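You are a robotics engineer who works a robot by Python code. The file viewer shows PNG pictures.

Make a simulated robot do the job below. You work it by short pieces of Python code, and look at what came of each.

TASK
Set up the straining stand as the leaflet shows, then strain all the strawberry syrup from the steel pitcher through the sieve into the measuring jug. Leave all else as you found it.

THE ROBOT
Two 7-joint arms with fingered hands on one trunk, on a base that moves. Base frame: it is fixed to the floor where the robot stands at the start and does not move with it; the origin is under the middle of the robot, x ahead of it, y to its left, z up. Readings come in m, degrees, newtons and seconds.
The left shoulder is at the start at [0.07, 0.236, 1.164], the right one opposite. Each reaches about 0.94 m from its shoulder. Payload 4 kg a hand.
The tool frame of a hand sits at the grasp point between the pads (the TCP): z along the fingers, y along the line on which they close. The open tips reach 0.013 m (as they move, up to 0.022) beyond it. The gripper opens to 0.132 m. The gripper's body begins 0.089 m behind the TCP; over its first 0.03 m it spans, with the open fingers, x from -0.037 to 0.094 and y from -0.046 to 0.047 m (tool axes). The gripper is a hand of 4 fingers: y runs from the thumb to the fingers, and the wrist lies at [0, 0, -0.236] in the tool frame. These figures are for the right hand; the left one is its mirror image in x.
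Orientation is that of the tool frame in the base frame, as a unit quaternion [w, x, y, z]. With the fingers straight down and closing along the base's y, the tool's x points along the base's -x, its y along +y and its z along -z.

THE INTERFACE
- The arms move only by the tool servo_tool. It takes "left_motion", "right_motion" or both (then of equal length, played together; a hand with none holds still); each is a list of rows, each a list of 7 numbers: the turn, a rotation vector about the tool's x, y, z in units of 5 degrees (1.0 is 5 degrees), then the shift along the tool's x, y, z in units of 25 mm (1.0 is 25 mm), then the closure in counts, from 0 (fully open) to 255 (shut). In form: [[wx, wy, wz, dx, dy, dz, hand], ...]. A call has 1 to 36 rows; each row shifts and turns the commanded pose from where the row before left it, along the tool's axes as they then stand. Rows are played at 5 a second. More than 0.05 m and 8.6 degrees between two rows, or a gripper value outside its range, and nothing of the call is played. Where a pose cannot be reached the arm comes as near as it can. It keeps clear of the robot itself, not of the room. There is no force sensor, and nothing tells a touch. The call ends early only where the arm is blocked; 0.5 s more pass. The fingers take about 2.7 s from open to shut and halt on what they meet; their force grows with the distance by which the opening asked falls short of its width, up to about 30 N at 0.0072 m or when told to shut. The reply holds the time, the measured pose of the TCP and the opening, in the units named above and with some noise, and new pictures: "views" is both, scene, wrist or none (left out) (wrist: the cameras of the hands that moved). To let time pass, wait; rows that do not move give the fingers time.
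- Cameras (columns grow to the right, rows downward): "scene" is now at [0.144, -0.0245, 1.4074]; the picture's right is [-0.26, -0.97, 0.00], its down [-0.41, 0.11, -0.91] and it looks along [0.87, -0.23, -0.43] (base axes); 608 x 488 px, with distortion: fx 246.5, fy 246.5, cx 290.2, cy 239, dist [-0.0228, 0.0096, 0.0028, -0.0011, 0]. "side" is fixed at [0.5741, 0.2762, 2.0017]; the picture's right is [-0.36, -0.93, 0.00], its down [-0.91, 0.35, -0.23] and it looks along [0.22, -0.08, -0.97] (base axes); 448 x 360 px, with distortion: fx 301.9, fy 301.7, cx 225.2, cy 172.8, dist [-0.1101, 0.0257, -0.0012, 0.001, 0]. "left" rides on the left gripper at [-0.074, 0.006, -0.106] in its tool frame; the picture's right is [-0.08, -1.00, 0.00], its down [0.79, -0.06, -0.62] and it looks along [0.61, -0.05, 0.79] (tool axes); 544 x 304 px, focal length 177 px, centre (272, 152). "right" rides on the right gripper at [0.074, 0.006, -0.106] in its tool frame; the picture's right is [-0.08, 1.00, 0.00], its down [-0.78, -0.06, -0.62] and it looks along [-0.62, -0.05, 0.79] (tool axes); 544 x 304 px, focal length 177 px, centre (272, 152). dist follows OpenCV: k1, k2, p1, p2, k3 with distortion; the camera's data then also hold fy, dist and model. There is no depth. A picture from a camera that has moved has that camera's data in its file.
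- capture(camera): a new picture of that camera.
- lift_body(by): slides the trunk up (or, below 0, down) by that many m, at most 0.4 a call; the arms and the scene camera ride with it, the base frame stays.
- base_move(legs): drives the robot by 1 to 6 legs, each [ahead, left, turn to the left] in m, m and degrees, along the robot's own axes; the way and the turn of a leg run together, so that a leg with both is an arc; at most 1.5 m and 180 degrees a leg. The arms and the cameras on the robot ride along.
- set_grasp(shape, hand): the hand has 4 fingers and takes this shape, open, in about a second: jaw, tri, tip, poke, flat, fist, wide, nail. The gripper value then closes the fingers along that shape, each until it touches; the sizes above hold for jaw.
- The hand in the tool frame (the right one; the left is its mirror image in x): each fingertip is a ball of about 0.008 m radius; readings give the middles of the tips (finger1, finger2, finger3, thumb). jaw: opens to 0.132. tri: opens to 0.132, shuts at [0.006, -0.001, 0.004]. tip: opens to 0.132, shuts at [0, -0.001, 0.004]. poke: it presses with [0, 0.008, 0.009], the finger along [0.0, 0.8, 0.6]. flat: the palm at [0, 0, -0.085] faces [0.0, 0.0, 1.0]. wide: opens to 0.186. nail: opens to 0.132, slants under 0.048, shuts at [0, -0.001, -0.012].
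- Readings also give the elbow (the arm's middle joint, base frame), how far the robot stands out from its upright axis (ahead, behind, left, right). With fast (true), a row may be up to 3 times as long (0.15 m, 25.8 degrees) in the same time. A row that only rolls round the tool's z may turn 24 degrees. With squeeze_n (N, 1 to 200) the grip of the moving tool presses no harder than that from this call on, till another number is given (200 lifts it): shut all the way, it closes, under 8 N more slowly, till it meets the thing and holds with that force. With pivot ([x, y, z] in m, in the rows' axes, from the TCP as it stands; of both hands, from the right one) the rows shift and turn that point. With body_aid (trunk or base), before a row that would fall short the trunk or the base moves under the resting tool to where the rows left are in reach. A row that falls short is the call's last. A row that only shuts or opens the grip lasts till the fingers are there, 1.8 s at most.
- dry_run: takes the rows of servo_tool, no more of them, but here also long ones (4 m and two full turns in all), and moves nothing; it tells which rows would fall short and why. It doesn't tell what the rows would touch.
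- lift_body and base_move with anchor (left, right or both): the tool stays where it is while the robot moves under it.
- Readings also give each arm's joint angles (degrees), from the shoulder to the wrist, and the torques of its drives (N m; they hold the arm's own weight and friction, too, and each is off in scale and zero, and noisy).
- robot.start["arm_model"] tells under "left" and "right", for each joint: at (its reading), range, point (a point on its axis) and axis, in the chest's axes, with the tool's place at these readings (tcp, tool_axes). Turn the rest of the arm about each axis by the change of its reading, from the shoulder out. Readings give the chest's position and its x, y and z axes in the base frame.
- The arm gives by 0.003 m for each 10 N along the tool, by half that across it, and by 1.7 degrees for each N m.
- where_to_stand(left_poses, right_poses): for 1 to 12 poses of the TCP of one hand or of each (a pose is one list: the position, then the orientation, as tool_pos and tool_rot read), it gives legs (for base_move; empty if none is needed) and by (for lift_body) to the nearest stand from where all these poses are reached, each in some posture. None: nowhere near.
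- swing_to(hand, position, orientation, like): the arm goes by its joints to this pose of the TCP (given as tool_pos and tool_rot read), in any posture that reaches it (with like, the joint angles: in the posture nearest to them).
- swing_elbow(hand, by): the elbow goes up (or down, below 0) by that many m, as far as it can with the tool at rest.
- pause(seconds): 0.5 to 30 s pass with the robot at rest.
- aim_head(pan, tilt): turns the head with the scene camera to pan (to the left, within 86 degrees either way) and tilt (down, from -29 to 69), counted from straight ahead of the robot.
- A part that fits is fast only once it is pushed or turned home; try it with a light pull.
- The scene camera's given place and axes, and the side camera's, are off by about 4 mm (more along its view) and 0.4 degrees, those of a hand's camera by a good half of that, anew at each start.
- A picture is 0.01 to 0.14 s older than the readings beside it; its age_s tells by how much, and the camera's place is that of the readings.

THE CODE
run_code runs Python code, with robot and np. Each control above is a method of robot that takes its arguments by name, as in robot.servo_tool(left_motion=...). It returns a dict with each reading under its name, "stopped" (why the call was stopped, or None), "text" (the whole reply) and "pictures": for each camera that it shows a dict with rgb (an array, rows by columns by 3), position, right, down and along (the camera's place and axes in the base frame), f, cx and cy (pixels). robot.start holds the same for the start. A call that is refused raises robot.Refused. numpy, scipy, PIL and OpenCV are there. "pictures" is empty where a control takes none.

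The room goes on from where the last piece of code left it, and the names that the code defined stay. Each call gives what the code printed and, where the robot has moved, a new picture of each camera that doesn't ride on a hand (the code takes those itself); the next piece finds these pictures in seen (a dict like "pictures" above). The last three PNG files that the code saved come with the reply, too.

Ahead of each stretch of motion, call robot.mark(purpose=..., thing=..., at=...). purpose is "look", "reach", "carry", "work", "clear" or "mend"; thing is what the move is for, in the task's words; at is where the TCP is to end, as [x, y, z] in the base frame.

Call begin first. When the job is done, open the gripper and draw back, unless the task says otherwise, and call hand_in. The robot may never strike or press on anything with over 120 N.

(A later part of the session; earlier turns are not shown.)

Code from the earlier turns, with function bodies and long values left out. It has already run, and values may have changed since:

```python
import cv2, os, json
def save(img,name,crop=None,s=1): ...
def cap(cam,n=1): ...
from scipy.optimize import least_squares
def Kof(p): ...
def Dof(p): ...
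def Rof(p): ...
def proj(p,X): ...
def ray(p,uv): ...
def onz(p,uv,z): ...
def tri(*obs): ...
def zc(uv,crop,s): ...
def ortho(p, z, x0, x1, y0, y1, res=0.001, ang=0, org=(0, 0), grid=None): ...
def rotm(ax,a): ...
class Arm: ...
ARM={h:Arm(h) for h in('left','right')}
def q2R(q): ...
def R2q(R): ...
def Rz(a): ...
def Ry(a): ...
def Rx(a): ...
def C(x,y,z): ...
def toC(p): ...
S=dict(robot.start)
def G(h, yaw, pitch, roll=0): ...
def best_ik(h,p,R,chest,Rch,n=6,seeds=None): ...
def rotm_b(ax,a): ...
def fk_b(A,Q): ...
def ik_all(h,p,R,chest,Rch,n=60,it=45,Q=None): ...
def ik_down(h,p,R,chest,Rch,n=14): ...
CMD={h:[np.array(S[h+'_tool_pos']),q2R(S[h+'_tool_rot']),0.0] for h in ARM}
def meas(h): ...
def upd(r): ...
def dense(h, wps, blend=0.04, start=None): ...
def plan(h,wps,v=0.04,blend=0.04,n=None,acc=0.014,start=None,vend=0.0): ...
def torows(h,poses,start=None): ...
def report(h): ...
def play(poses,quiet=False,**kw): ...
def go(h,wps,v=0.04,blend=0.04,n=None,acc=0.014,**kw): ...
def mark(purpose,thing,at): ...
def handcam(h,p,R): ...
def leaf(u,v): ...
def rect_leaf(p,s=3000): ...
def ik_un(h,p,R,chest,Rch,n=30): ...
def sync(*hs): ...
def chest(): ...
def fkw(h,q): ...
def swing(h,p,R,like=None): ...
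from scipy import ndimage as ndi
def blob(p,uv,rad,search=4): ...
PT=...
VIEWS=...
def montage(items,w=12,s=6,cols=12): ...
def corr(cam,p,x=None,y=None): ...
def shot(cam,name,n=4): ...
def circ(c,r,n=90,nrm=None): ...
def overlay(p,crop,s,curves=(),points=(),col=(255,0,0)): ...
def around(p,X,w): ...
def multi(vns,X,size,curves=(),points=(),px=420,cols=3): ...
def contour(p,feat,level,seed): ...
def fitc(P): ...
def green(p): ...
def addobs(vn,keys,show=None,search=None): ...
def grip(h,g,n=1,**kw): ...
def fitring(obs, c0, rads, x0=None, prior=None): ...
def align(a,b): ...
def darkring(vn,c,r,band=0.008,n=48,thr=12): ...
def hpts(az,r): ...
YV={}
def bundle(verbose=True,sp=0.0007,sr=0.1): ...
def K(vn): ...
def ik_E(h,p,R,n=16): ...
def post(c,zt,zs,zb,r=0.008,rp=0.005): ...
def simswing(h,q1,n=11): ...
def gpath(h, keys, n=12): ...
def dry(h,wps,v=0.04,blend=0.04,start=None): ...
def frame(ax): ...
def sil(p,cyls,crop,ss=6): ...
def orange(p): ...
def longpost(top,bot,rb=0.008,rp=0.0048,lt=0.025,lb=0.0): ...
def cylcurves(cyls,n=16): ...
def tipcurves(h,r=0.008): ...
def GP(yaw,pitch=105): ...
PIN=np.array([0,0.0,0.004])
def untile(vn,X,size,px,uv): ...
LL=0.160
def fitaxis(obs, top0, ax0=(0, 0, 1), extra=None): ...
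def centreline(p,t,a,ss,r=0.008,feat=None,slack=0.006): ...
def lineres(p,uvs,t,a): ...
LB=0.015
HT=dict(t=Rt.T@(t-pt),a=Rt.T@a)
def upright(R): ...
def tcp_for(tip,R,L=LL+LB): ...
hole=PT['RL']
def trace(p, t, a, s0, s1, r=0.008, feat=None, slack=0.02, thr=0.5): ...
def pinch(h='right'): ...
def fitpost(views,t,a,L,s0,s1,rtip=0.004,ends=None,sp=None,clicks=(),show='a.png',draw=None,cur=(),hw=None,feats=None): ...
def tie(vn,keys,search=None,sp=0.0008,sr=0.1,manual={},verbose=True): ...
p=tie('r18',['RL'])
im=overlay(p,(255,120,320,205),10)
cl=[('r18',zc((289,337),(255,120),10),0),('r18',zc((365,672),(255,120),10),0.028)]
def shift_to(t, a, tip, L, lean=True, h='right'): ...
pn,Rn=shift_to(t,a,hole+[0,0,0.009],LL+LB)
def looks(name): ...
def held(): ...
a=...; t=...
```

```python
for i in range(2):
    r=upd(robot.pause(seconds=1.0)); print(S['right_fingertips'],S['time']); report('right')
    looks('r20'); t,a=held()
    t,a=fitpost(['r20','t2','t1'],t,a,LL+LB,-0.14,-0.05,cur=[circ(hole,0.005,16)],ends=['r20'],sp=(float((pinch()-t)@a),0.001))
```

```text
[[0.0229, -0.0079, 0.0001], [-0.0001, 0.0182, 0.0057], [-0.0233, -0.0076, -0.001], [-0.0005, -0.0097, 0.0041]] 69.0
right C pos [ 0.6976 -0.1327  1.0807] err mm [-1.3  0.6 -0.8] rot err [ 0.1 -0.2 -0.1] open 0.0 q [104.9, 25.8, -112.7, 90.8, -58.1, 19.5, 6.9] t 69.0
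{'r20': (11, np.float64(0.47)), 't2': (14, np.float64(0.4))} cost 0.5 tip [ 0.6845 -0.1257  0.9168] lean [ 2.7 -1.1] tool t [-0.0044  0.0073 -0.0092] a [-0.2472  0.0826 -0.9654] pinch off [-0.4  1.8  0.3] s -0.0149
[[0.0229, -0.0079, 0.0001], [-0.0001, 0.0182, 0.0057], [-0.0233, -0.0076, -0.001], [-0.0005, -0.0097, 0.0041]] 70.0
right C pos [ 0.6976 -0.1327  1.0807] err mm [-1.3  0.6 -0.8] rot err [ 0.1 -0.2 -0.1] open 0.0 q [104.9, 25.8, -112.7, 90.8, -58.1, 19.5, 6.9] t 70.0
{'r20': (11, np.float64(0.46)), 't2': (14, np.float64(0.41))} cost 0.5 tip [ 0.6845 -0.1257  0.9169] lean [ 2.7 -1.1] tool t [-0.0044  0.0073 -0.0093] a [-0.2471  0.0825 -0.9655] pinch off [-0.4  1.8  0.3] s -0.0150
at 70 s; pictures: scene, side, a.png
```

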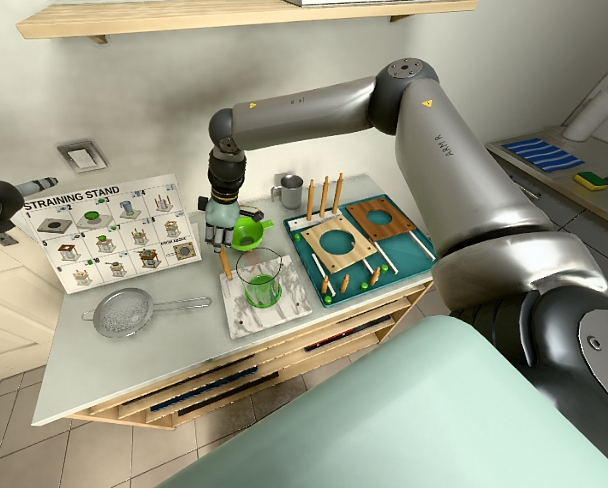

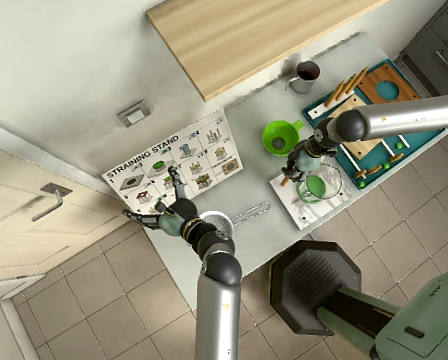

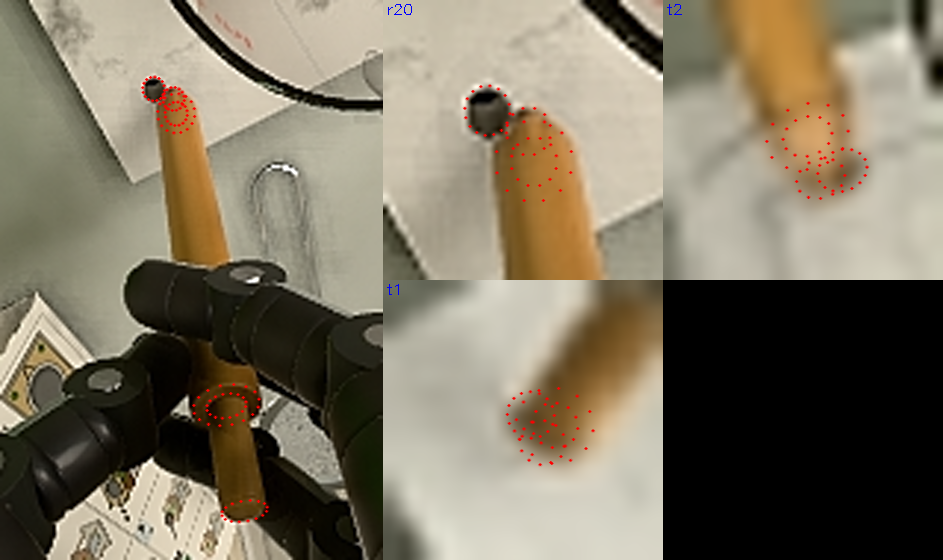

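```python
tie('r20',['RL'],sr=0.2)
t,a=fitpost(['r20','t2'],t,a,LL+LB,-0.14,-0.05,ends=['r20'],sp=(-0.0148,0.001),show=None)
pn,Rn=shift_to(t,a,hole+[0,0,0.007],LL+LB)
r=go('right',[(pn,Rn)],v=0.012,acc=0.005)
print(S['right_fingertips'])
looks('r21'); t,a=held()
t,a=fitpost(['r21','t2','t1'],t,a,LL+LB,-0.14,-0.05,cur=[circ(hole,0.005,16)],ends=['r21'],sp=(-0.0148,0.001))
save(overlay(K('r21'),around(K('r21'),hole,14),30),'b.png')
```

```text
r20 RL (array([0.91, 1.08]), np.float64(1.0))
{'r20': (12, np.float64(0.54)), 't2': (14, np.float64(0.43))} cost 0.6 tip [ 0.685  -0.127   0.9165] lean [ 2.9 -0.3] tool t [-0.0056  0.0066 -0.0086] a [-0.2603  0.0841 -0.9619] pinch off [-1.5  1.2  0.5] s -0.0146
right C pos [ 0.6947 -0.1345  1.0795] err mm [-2.4  0.7 -0.1] rot err [-0.1  0.2 -0.1] open 0.0 q [105.1, 26.9, -112.7, 93.8, -57.5, 15.8, 7.9] t 71.0
[[0.0229, -0.0079, 0.0001], [-0.0001, 0.0182, 0.0057], [-0.0233, -0.0076, -0.001], [-0.0005, -0.0097, 0.0041]]
{'r21': (12, np.float64(0.5)), 't2': (13, np.float64(0.46))} cost 1.4 tip [ 0.6887 -0.132   0.9147] lean [0.8 0.7] tool t [-0.0058  0.0058 -0.0085] a [-0.2721  0.0802 -0.9589] pinch off [-1.6  0.4  0.5] s -0.0144
at 71 s; pictures: scene, side, a.png, b.png
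```

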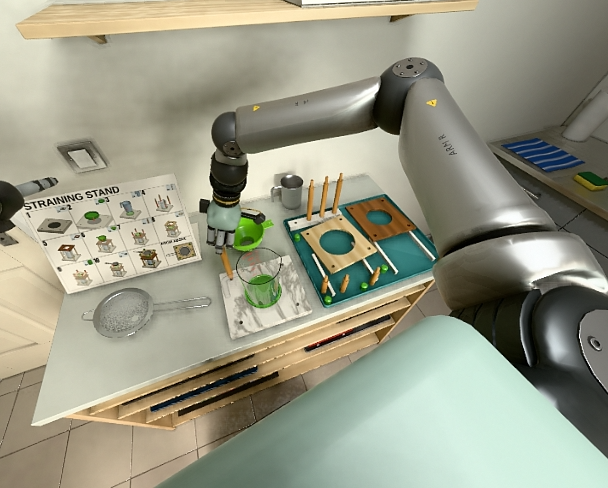

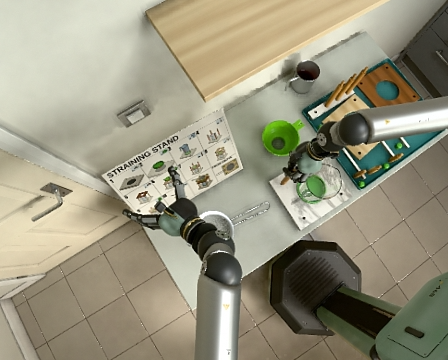

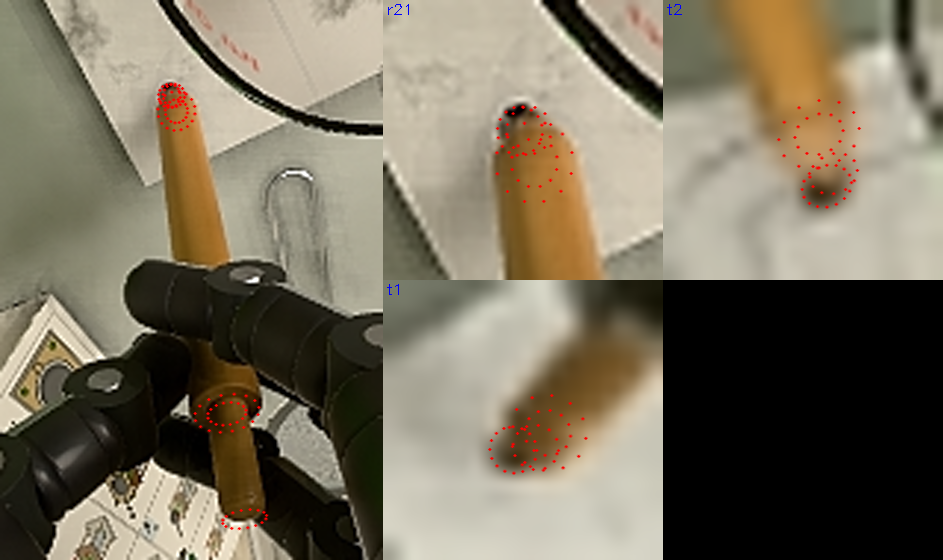

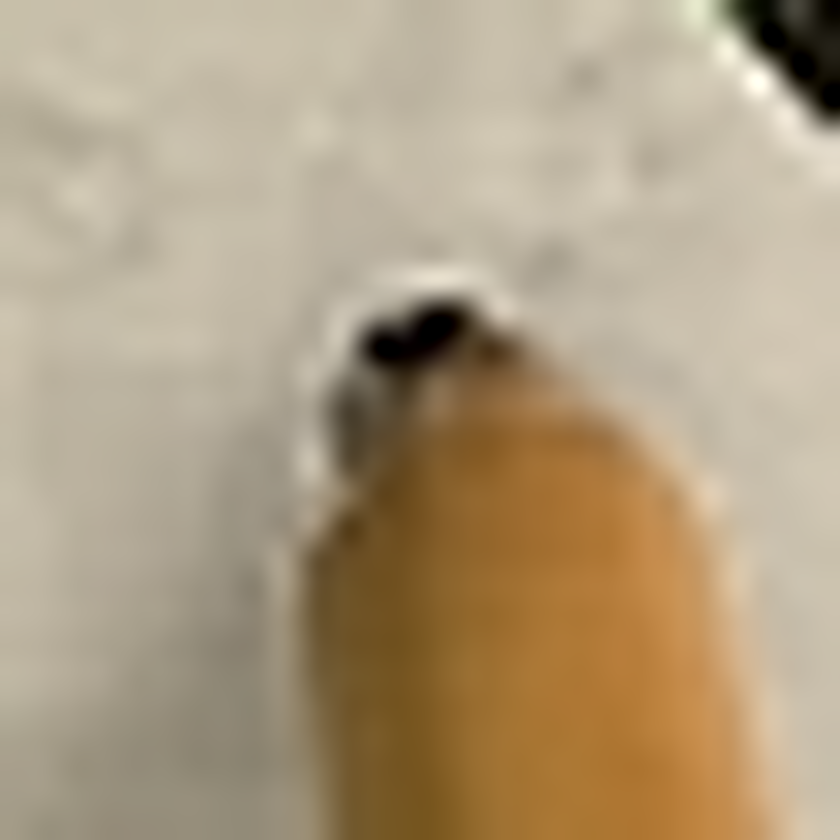

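```python
tie('r21',[],sr=0.2,manual={'RL':zc((436,409),around(K('r21'),hole,14),30)})
t,a=fitpost(['r21','t2'],t,a,LL+LB,-0.14,-0.05,ends=['r21'],sp=(-0.0148,0.001),show=None)
def wrench(h,dT):
    c,Rc=chest(); p,R,pts,axs=ARM[h].fk(np.radians(S[h+'_joint angles']),True); Jv=np.cross(axs,p-pts)@Rc.T
    w=1/np.array([0.6,0.6,0.5,0.4,0.12,0.12,0.05]); return toC(-np.linalg.lstsq(Jv*w[:,None],dT*w,rcond=None)[0])
T0=np.array(S['right_joint torques'])
d=hole-(t-a*(LL+LB)); d[2]=0; print(toC(d))
pc,Rc,_=CMD['right']
r=play({'right':[(pc+d*0.6,Rc,255),(pc+d-[0,0,0.001],Rc,255),(pc+d-[0,0,0.003],Rc,255),(pc+d-[0,0,0.006],Rc,255),(pc+d-[0,0,0.009],Rc,255),(pc+d-[0,0,0.012],Rc,255)]})
print(S['right_fingertips'],'force',wrench('right',np.array(S['right_joint torques'])-T0))
looks('r22'); t,a=held()
t,a=fitpost(['r22','t2','t1'],t,a,LL+LB,-0.14,-0.05,cur=[circ(hole,0.005,16)],ends=[],sp=(-0.0148,0.001))
save(overlay(K('r22'),around(K('r22'),hole,14),24),'b.png')
```

```text
{'r21': (12, np.float64(0.48)), 't2': (13, np.float64(0.47))} cost 0.8 tip [ 0.6893 -0.1313  0.9148] lean [0.6 0.4] tool t [-0.0053  0.0057 -0.0088] a [-0.2647  0.0817 -0.9609] pinch off [-1.1  0.3  0.3] s -0.0146
[0.0021 0.0016 0.    ]
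right C pos [ 0.6988 -0.1337  1.0661] err mm [-0.3 -0.1 -1.5] rot err [-0.1  0.2 -0.1] open 0.0 q [104.9, 25.9, -114.6, 92.8, -55.6, 15.9, 7.9] t 72.7
[[0.0229, -0.0079, 0.0001], [-0.0001, 0.0182, 0.0057], [-0.0233, -0.0076, -0.001], [-0.0005, -0.0097, 0.0041]] force [-0.2014 -0.4833  0.4598]
{'r22': (13, np.float64(0.43)), 't2': (13, np.float64(0.44))} cost 0.9 tip [ 0.6923 -0.1291  0.9017] lean [ 0.5 -0.1] tool t [-0.0048  0.0071 -0.009 ] a [-0.2566  0.0809 -0.9631] pinch off [-0.7  1.7  0.3] s -0.0148
at 73 s; pictures: scene, side, a.png, b.png
```

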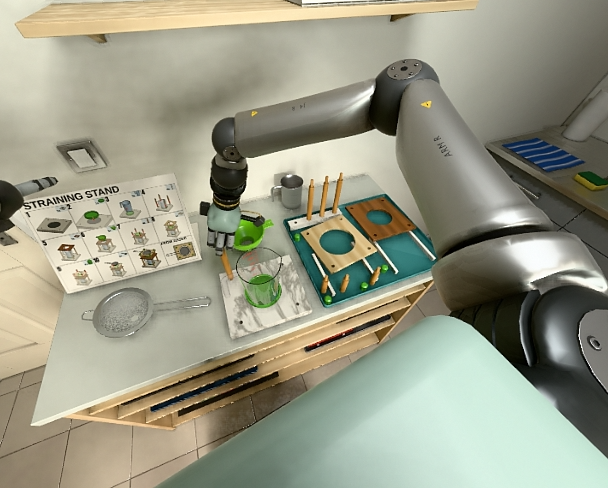

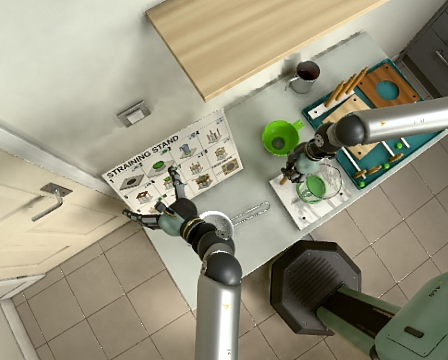

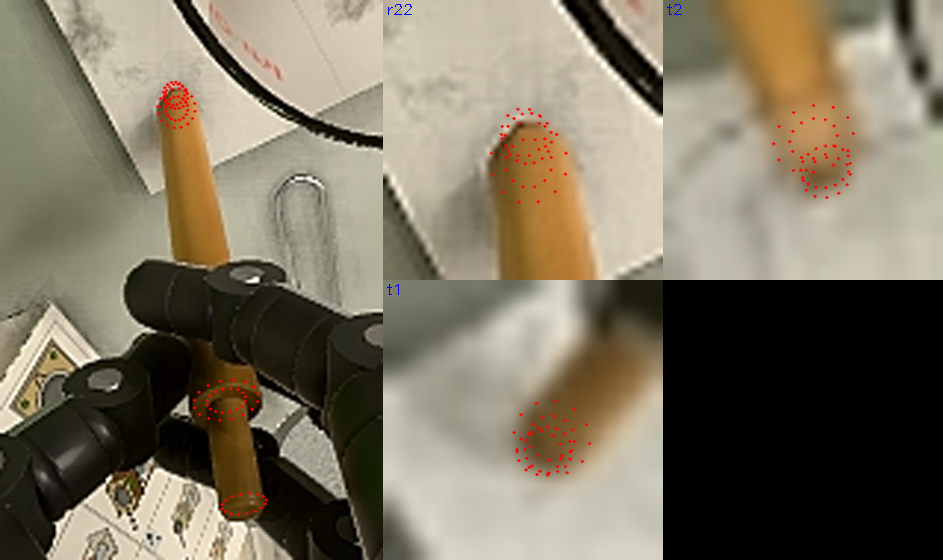

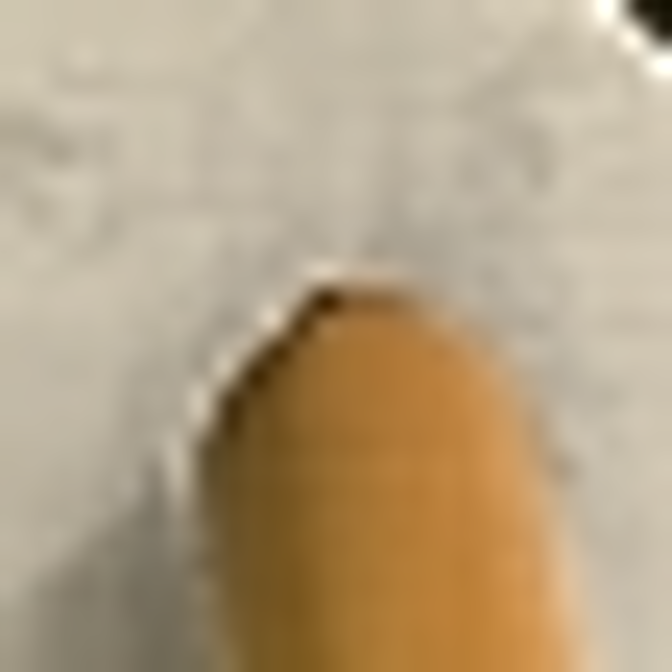

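```python
mark('work','first long post',CMD['right'][0]-[0,0,0.013])
T0=np.array(S['right_joint torques']); pc,Rc,_=CMD['right']
def down(dz,n,g=255):
    pc,Rc,_=CMD['right']; r=play({'right':[(pc-[0,0,dz*(k+1)/n],Rc,g) for k in range(n)]})
    print(S['right_fingertips'],'force',wrench('right',np.array(S['right_joint torques'])-T0)); return r
r=down(0.013,4)
looks('r23'); t,a=held()
t,a=fitpost(['r23','t2','t1'],t,a,LL+LB,-0.14,-0.05,cur=[circ(hole,0.008,16)],ends=[],sp=(-0.0148,0.001))
```

```text
right C pos [ 0.6983 -0.1338  1.0564] err mm [-0.9 -0.2  1.8] rot err [ 0.1  0.1 -0. ] open 0.0 q [103.6, 25.9, -114.9, 92.5, -54.8, 14.9, 7.4] t 73.9
[[0.0229, -0.0079, 0.0001], [-0.0001, 0.0182, 0.0057], [-0.0233, -0.0076, -0.001], [-0.0005, -0.0097, 0.0041]] force [-1.4633 -0.279   4.2369]
{'r23': (12, np.float64(0.55)), 't2': (11, np.float64(0.51))} cost 1.1 tip [ 0.6913 -0.1291  0.892 ] lean [ 0.2 -0.4] tool t [-0.0038  0.0082 -0.0092] a [-0.254   0.0842 -0.9635] pinch off [0.2 2.7 0.2] s -0.0148
at 74 s; pictures: scene, side, a.png
```

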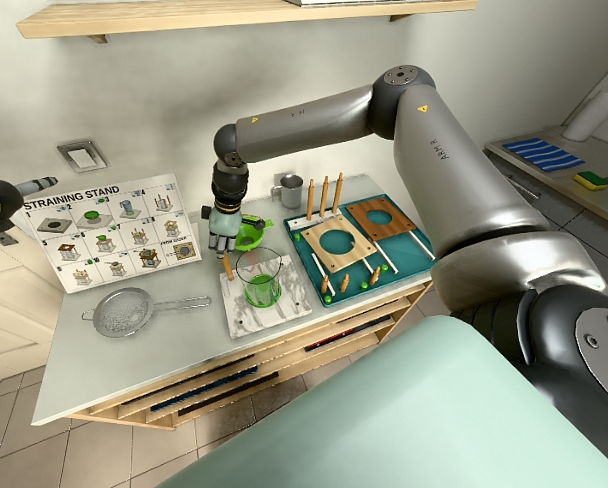

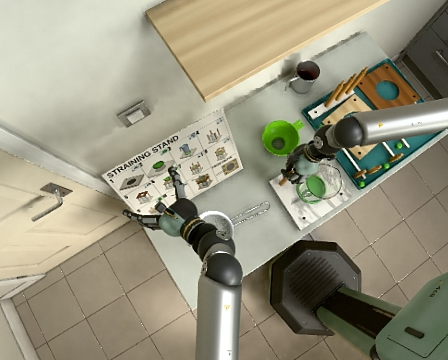

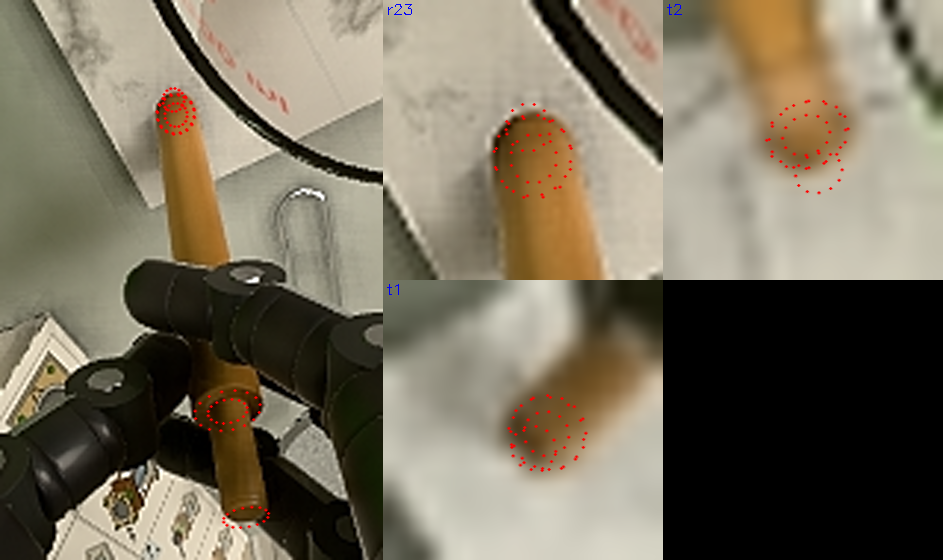

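```python
r=down(0.005,2)
looks('r24'); t,a=held()
t,a=fitpost(['r24','t2','t1'],t,a,LL+LB,-0.14,-0.05,cur=[circ(hole,0.008,16)],ends=[],sp=(-0.0148,0.001),show=None)
save(np.hstack([overlay(K(v),(205,15,335,205),4) for v in('r23','r24')]),'a.png')
```

```text
right C pos [ 0.6979 -0.1338  1.0556] err mm [-1.3 -0.3  6. ] rot err [ 0.1  0.1 -0. ] open 0.0 q [103.4, 25.8, -114.9, 92.2, -54.7, 14.9, 7.3] t 74.5
[[0.0229, -0.0079, 0.0001], [0.0005, 0.0193, 0.0063], [-0.0233, -0.0076, -0.001], [-0.0001, -0.01, 0.004]] force [-2.9412 -2.5555 11.6339]
{'r24': (12, np.float64(0.55)), 't2': (11, np.float64(0.49))} cost 0.8 tip [ 0.6928 -0.1282  0.8908] lean [ 0.1 -0.8] tool t [-0.0039  0.0064 -0.009 ] a [-0.2469  0.0828 -0.9655] pinch off [-0.5  0.5  0.2] s -0.0148
at 75 s; pictures: scene, side, a.png
```

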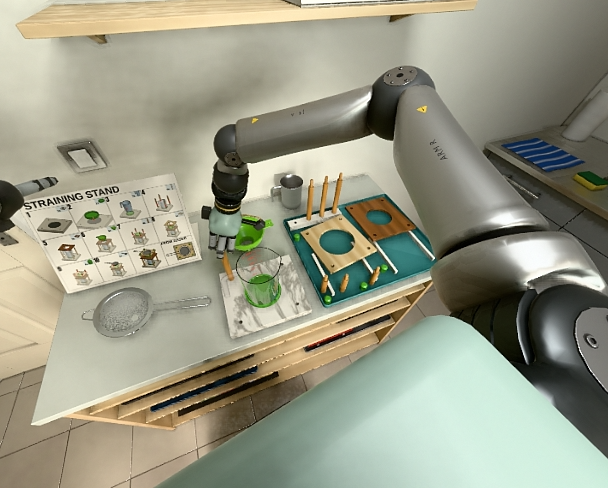

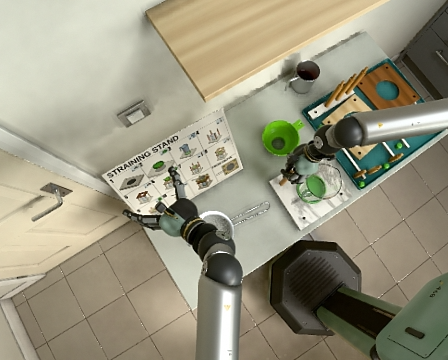

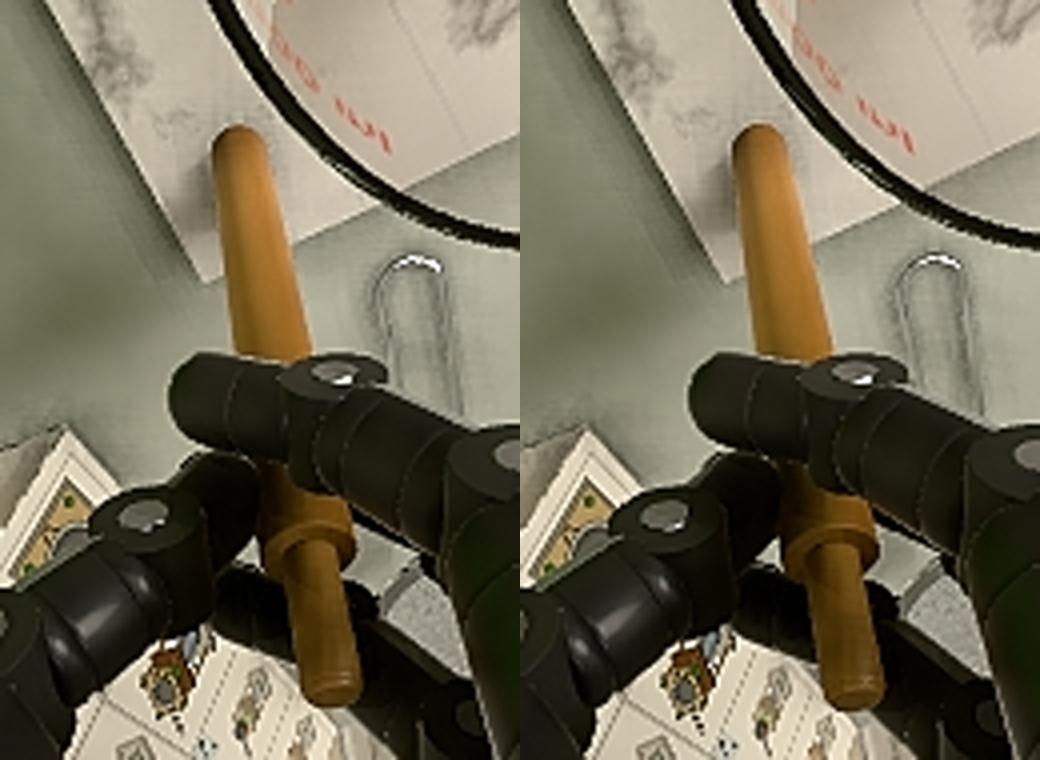

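```python
r=down(0.007,2); shot('right','r25',4)
zc0=CMD['right'][0][2]
r=down(-0.0175,4); shot('right','r26',4)
save(np.hstack([overlay(K(v),(205,15,335,205),3.3) for v in('r24','r25','r26')]),'a.png')
```

```text
right C pos [ 0.7006 -0.1347  1.0499] err mm [ 1.4 -1.1  7.3] rot err [ 0.2 -0.1 -0.2] open 0.0003 q [102.8, 25.7, -115.0, 91.5, -54.3, 14.7, 6.7] t 75.4
[[0.0229, -0.0079, 0.0001], [-0.0004, 0.0221, 0.0077], [-0.0233, -0.0076, -0.001], [0.0004, -0.0052, -0.0004]] force [ 2.8699 -3.3475 16.495 ]
right C pos [ 0.6994 -0.1336  1.0595] err mm [ 0.2 -0.  -0.6] rot err [-0.   0.3 -0.1] open 0.0003 q [103.8, 25.9, -114.3, 92.4, -55.5, 15.2, 7.4] t 77.4
[[0.0227, -0.0094, -0.0008], [-0.0001, 0.0231, 0.0091], [-0.023, -0.0091, -0.0014], [-0.0001, -0.0046, 0.001]] force [0.074  0.0846 0.1482]
at 77 s; pictures: scene, side, a.png
```

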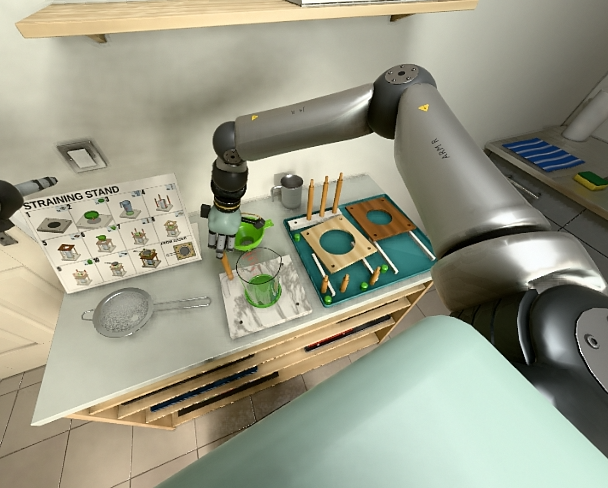

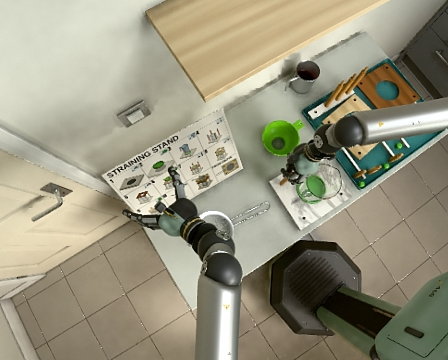

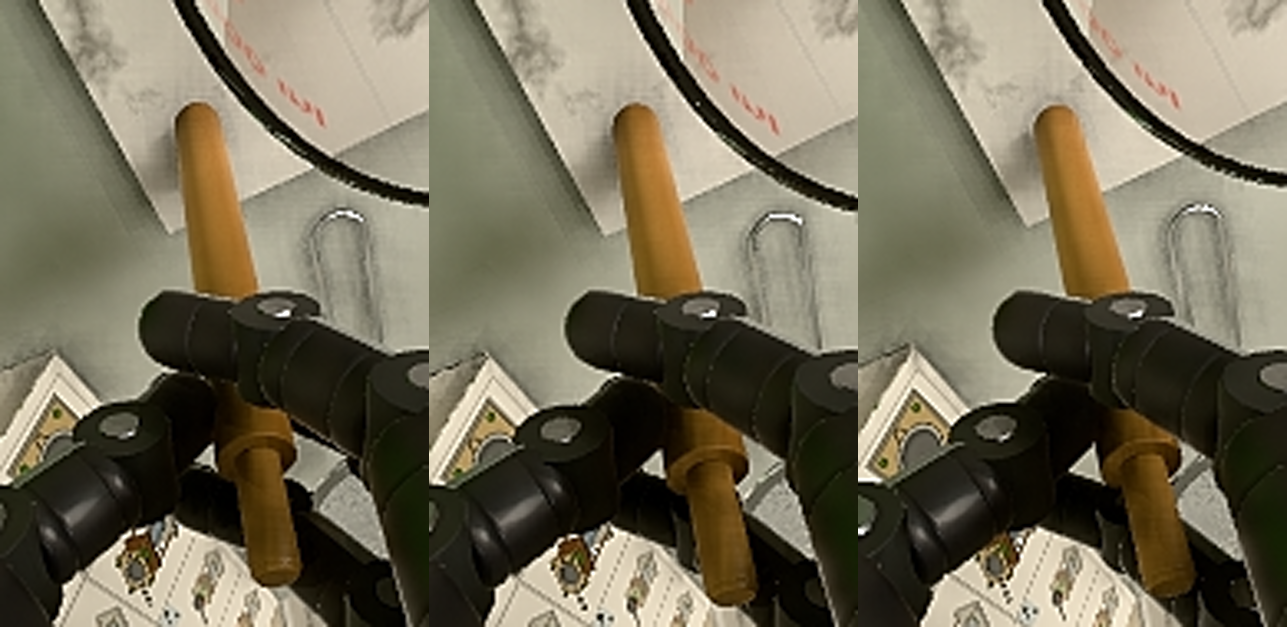

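```python
r=down(0.0085,3); shot('right','r27',4)
mark('clear','first long post',CMD['right'][0]+[0,0,0.07])
r=grip('right',170,1); shot('right','r28',4)
save(np.hstack([overlay(K(v),(205,15,335,205),3.3) for v in('r27','r28')]),'a.png')
```

```text
right C pos [ 0.6972 -0.1345  1.0522] err mm [-1.9 -1.   0.6] rot err [-0.1 -0.3 -0.1] open 0.0003 q [103.0, 25.9, -114.5, 92.7, -55.0, 14.0, 7.4] t 78.5
[[0.0227, -0.0094, -0.0008], [-0.0001, 0.0231, 0.0091], [-0.023, -0.0091, -0.0014], [-0.0003, -0.0047, 0.0021]] force [0.2077 0.4593 3.0238]
open 0.0453 [[0.0225, 0.0304, 0.0056], [0.0004, 0.0315, 0.0049], [-0.0227, 0.0301, 0.0052], [0.0005, -0.0317, 0.0033]] t 80.5
at 81 s; pictures: scene, side, a.png
```

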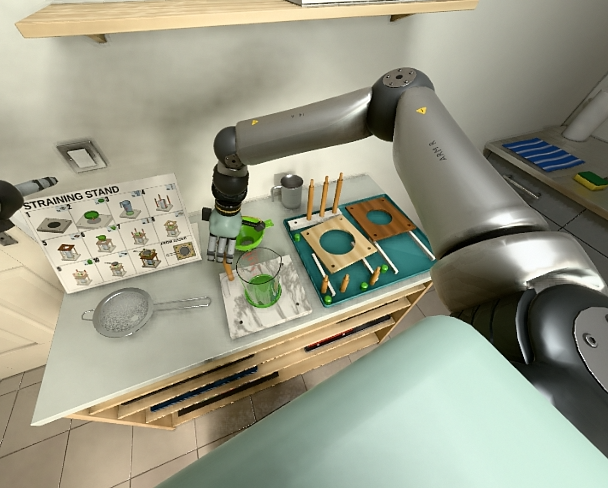

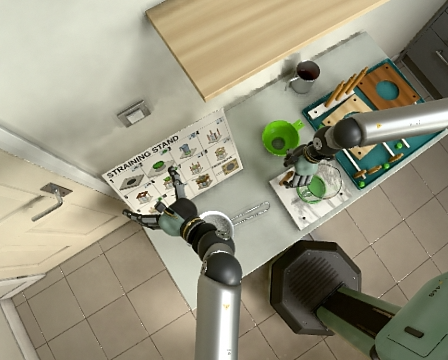

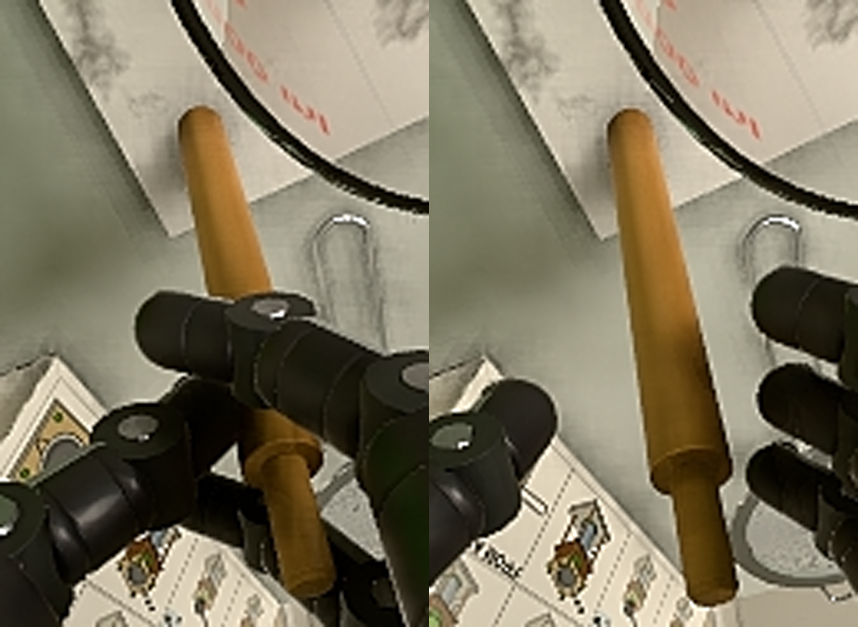

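```python
pc,Rc,_=CMD['right']
r=go('right',[(pc+[0,0,0.075],Rc,150)],v=0.03)
p=shot('right','r29',4); shot('scene','sc5',6); shot('side','sd5',6)
r=upd(robot.set_grasp(shape='tip',hand='right')); CMD['right'][2]=0; print(S['right_fingertips'],S['right_opening']); report('right')
Rg=GP(-135); pk=C(0.8555,-0.4655,1.051); pre=pk-Rg@PIN+[0,0,0.068]
mark('reach','second long post',pk-Rg@PIN)
w=[(C(0.76,-0.28,1.14),GP(-125),90),(pre,Rg,180)]
if dry('right',w+[(pk-Rg@PIN,Rg)]):
    r=go('right',w,blend=0.08); print(S['right_fingertips'])
    p=shot('right','r30',4)
    cy=longpost(C(0.8555,-0.4655,1.064),C(0.855,-0.467,0.905),lt=0.028)
    save(overlay(p,(0,0,544,304),2.4,cylcurves(cy)+tipcurves('right')),'a.png')
cy=longpost(hole+[0,0,0.16],hole,lt=0.028)
save(multi(['r29','sc5','sd5'],hole+[0,0,0.11],0.11,cylcurves(cy,12)),'b.png')
```

```text
right C pos [ 0.699  -0.1334  1.1258] err mm [-0.2  0.1 -0.8] rot err [-0.2 -0.3 -0.1] open 0.0536 q [109.6, 26.7, -111.5, 94.0, -60.2, 19.5, 8.9] t 82.0
[[0.023, 0.099, -0.0085], [-0.0003, 0.0728, 0.0067], [-0.0231, 0.0998, -0.0098], [-0.0011, -0.071, 0.005]] 0.1315
right C pos [ 0.699 -0.133  1.126] err mm [-0.2  0.5 -0.6] rot err [-0.3 -0.2 -0.2] open 0.1315 q [109.6, 26.6, -111.5, 93.9, -60.2, 19.5, 8.9] t 82.9
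15 rows: every row is in reach
right C pos [ 0.8535 -0.4663  1.1229] err mm [-1.4  0.1  0. ] rot err [-0.  -0.   0.1] open 0.0349 q [110.0, 42.2, -125.9, 58.1, -63.9, 32.1, -16.8] t 86.0
[[0.023, 0.099, -0.0085], [0.0004, 0.0212, 0.0044], [-0.0227, 0.1009, -0.0097], [-0.0004, -0.0269, 0.0027]]
at 86 s; pictures: scene, side, a.png, b.png
```

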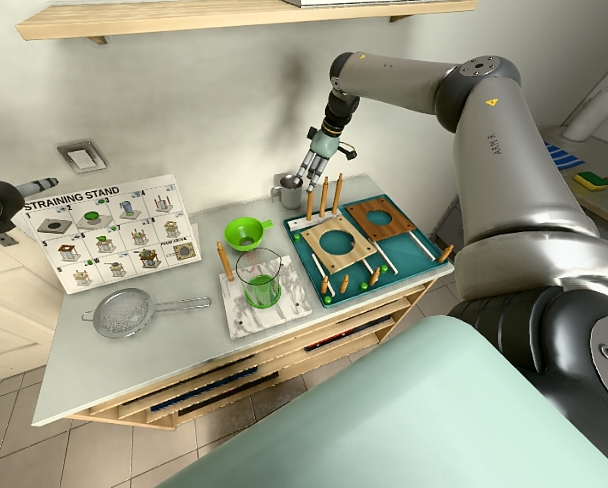

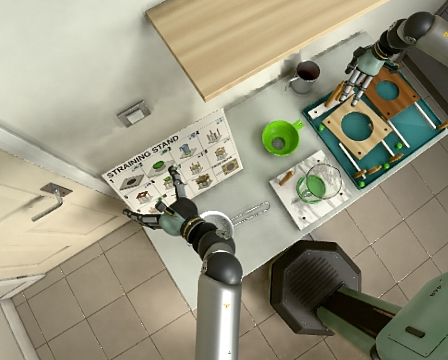

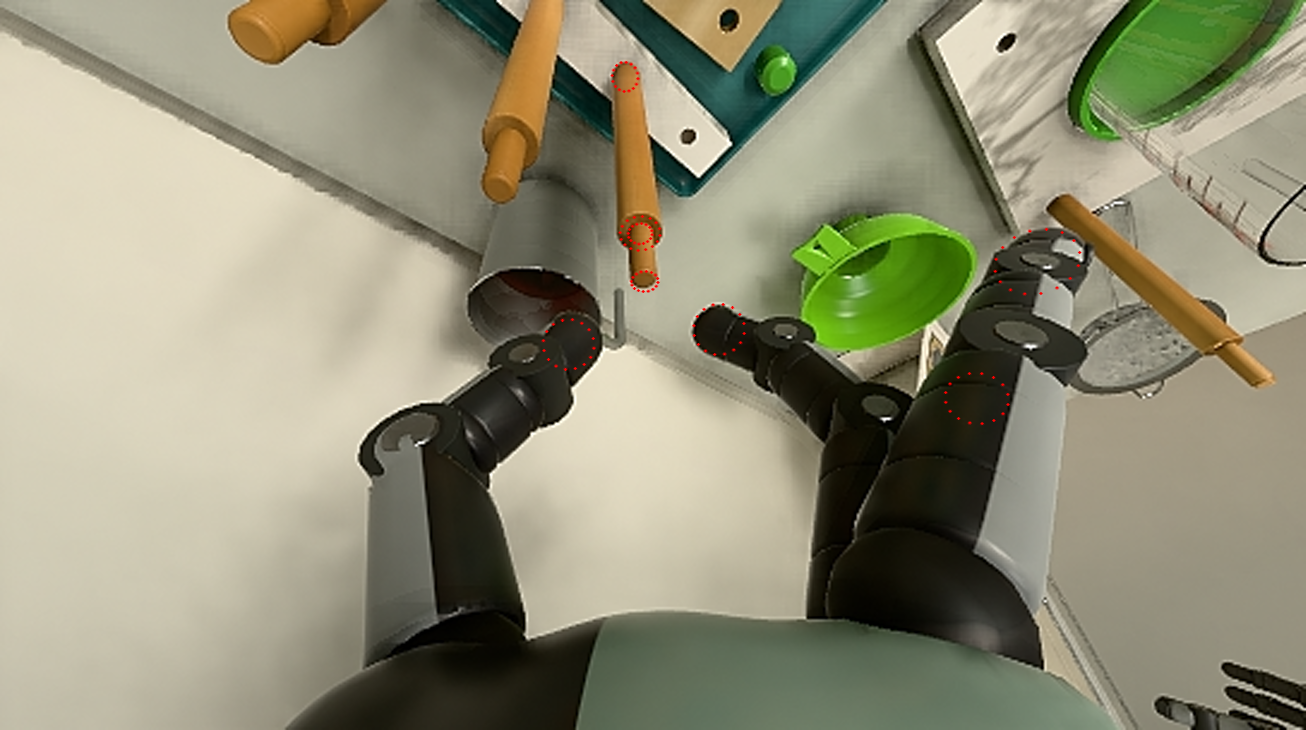

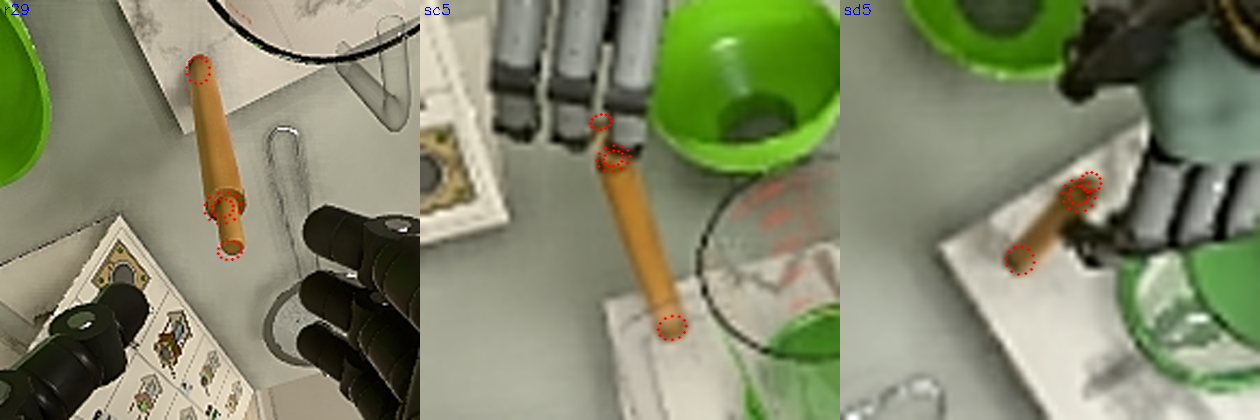

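```python
PIN=np.array([0,-0.0015,0.004])
def pick_post(pk,Rg,name,sq=12):
    tg=pk-Rg@PIN
    go('right',[(tg+[0,0,0.03],Rg,185),(tg,Rg,195)],v=0.025,acc=0.008)
    shot('right',name+'a',2)
    grip('right',255,1,squeeze_n=sq); shot('right',name+'b',2)
    HT.update(t=Rg.T@(pk+[0,0,0.013]-tg),a=Rg.T@[0,0,1.])
    return tg
tg=pick_post(pk,Rg,'p2')
hole=PT['RR']; Rb=upright(GP(-75))
w=[(tg+[0,0,0.06],Rg),(tcp_for(hole+[0,0,0.045],Rb),Rb),(tcp_for(hole+[0,0,0.014],Rb),Rb)]
save(np.hstack([overlay(K(v),(205,15,335,205),3.3) for v in('p2a','p2b')]),'b.png')
if abs(S['right_opening']-0.015)<0.005 and dry('right',w+[(tcp_for(hole-[0,0,0.02],Rb),Rb)]):
    mark('carry','second long post',tcp_for(hole-[0,0,LB],Rb))
    r=go('right',w,v=0.03,acc=0.008,blend=0.03); print(S['right_fingertips'])
    looks('r31'); t,a=held()
    t,a=fitpost(['r31','t2','t1'],t,a,LL+LB,-0.14,-0.05,cur=[circ(hole,0.005,16)],ends=['r31'],sp=(-0.013,0.0015))
```

```text
right C pos [ 0.8522 -0.4661  1.0559] err mm [-1.6 -0.7  1. ] rot err [-0.  -0.   0.1] open 0.0327 q [102.3, 42.9, -124.0, 57.9, -57.8, 28.6, -15.7] t 88.6
open 0.0159 [[0.0226, 0.091, -0.0036], [-0.0001, 0.0125, 0.0038], [-0.0238, 0.092, -0.0037], [0.0004, -0.0174, 0.0028]] t 90.5
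16 rows: every row is in reach
right C pos [ 0.6838 -0.2999  1.086 ] err mm [-3.3  1.2 -0.9] rot err [-0.2 -0.   0.1] open 0.0158 q [113.1, 43.4, -123.2, 96.9, -62.0, 26.8, -43.3] t 94.7
[[0.0224, 0.0775, 0.0046], [-0.0001, 0.0125, 0.0038], [-0.023, 0.0785, 0.0031], [0.0004, -0.0174, 0.0028]]
{'r31': (7, np.float64(0.61)), 't2': (14, np.float64(0.23)), 't1': (7, np.float64(-0.2))} cost 1.3 tip [ 0.6865 -0.296   0.9207] lean [-0.9 -0.9] tool t [-0.0036  0.0002 -0.0091] a [-0.2445  0.0696 -0.9671] pinch off [-0.5  1.7  0.3] s -0.0131
at 95 s; pictures: scene, side, b.png, a.png
```

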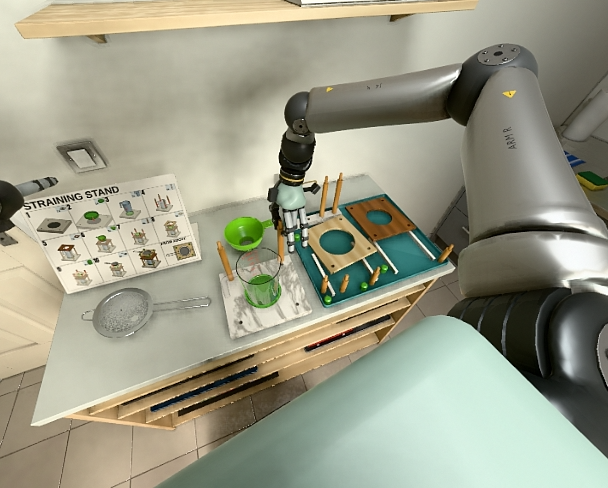

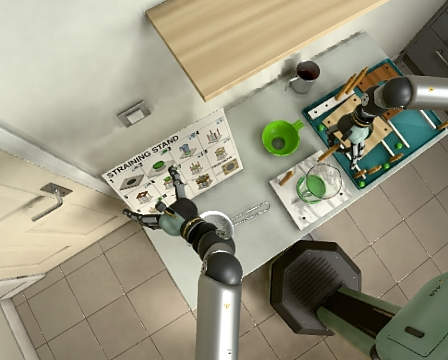

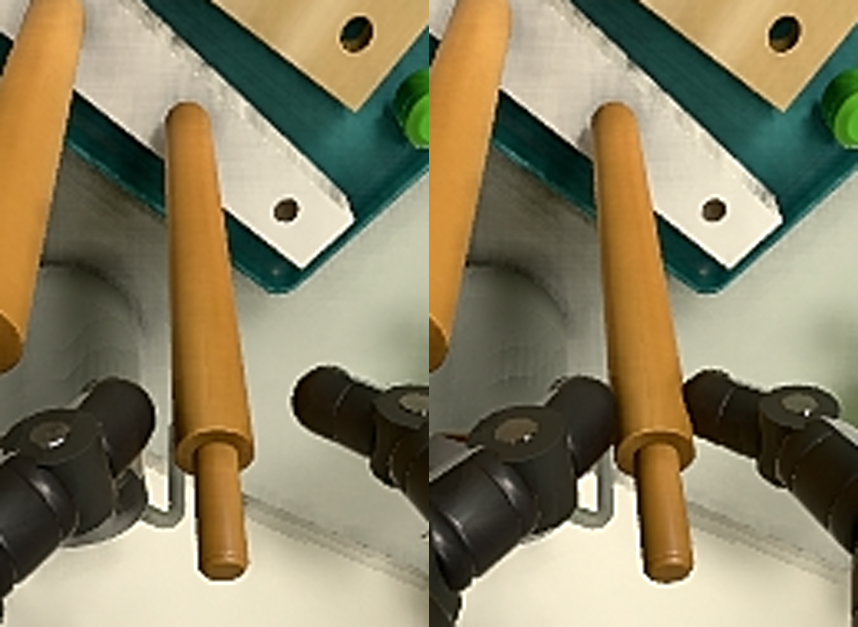

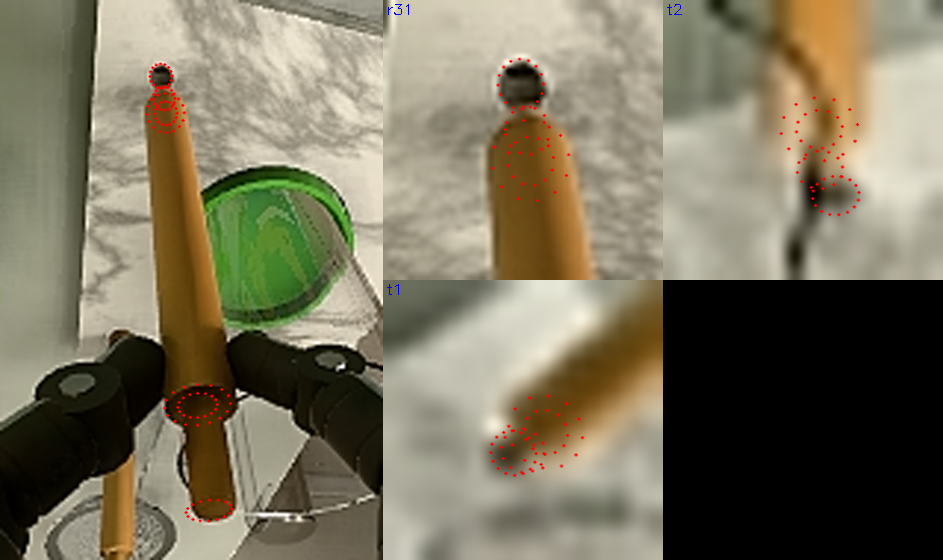

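```python
tie('r31',['RR'],sr=0.2)
t,a=fitpost(['r31','t2'],t,a,LL+LB,-0.14,-0.05,ends=['r31'],sp=(-0.0135,0.001),show=None); print(toC(hole))
pn,Rn=shift_to(t,a,hole+[0,0,0.006],LL+LB)
r=go('right',[(pn,Rn)],v=0.012,acc=0.005)
looks('r32'); t,a=held()
t,a=fitpost(['r32','t2','t1'],t,a,LL+LB,-0.14,-0.05,cur=[circ(hole,0.005,16)],ends=['r32'],sp=(-0.0135,0.001),show=None)
def holeview(vn,X,w=14,s=24,cur=()):
    p=K(vn); cr=around(p,X,w); im=overlay(p,cr,s); g=cv2.cvtColor(im,cv2.COLOR_RGB2GRAY); g=cv2.cvtColor(np.clip(255*(g/255.)**0.7,0,255).astype(np.uint8),cv2.COLOR_GRAY2RGB)
    return np.hstack([g,overlay(p,cr,s,cur)])
save(holeview('r32',hole,cur=[circ(hole,0.005,16),circ(t-a*(LL+LB),0.004,12),circ(t-a*LL,0.008,24)]),'a.png')
```

```text
r31 RR (array([0.29, 0.99]), np.float64(0.97))
{'r31': (7, np.float64(0.59)), 't2': (14, np.float64(0.22))} cost 1.0 tip [ 0.6871 -0.297   0.921 ] lean [-1.2 -0.3] tool t [-0.0046  0.0004 -0.009 ] a [-0.2565  0.0728 -0.9638] pinch off [-1.3  1.9  0.5] s -0.0133
[ 0.6881 -0.2997  0.907 ]
right C pos [ 0.6897 -0.3023  1.0783] err mm [-2.   0.8 -0.6] rot err [ 0.1 -0.   0. ] open 0.0158 q [111.8, 42.0, -123.8, 93.9, -62.0, 28.4, -44.7] t 95.6
{'r32': (8, np.float64(0.56)), 't2': (13, np.float64(0.31)), 't1': (8, np.float64(-0.25))} cost 1.9 tip [ 0.689  -0.3     0.9131] lean [0.1 0.3] tool t [-0.0057  0.0003 -0.0086] a [-0.2664  0.0688 -0.9614] pinch off [-2.4  1.9  0.8] s -0.0132
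at 96 s; pictures: scene, side, a.png
```

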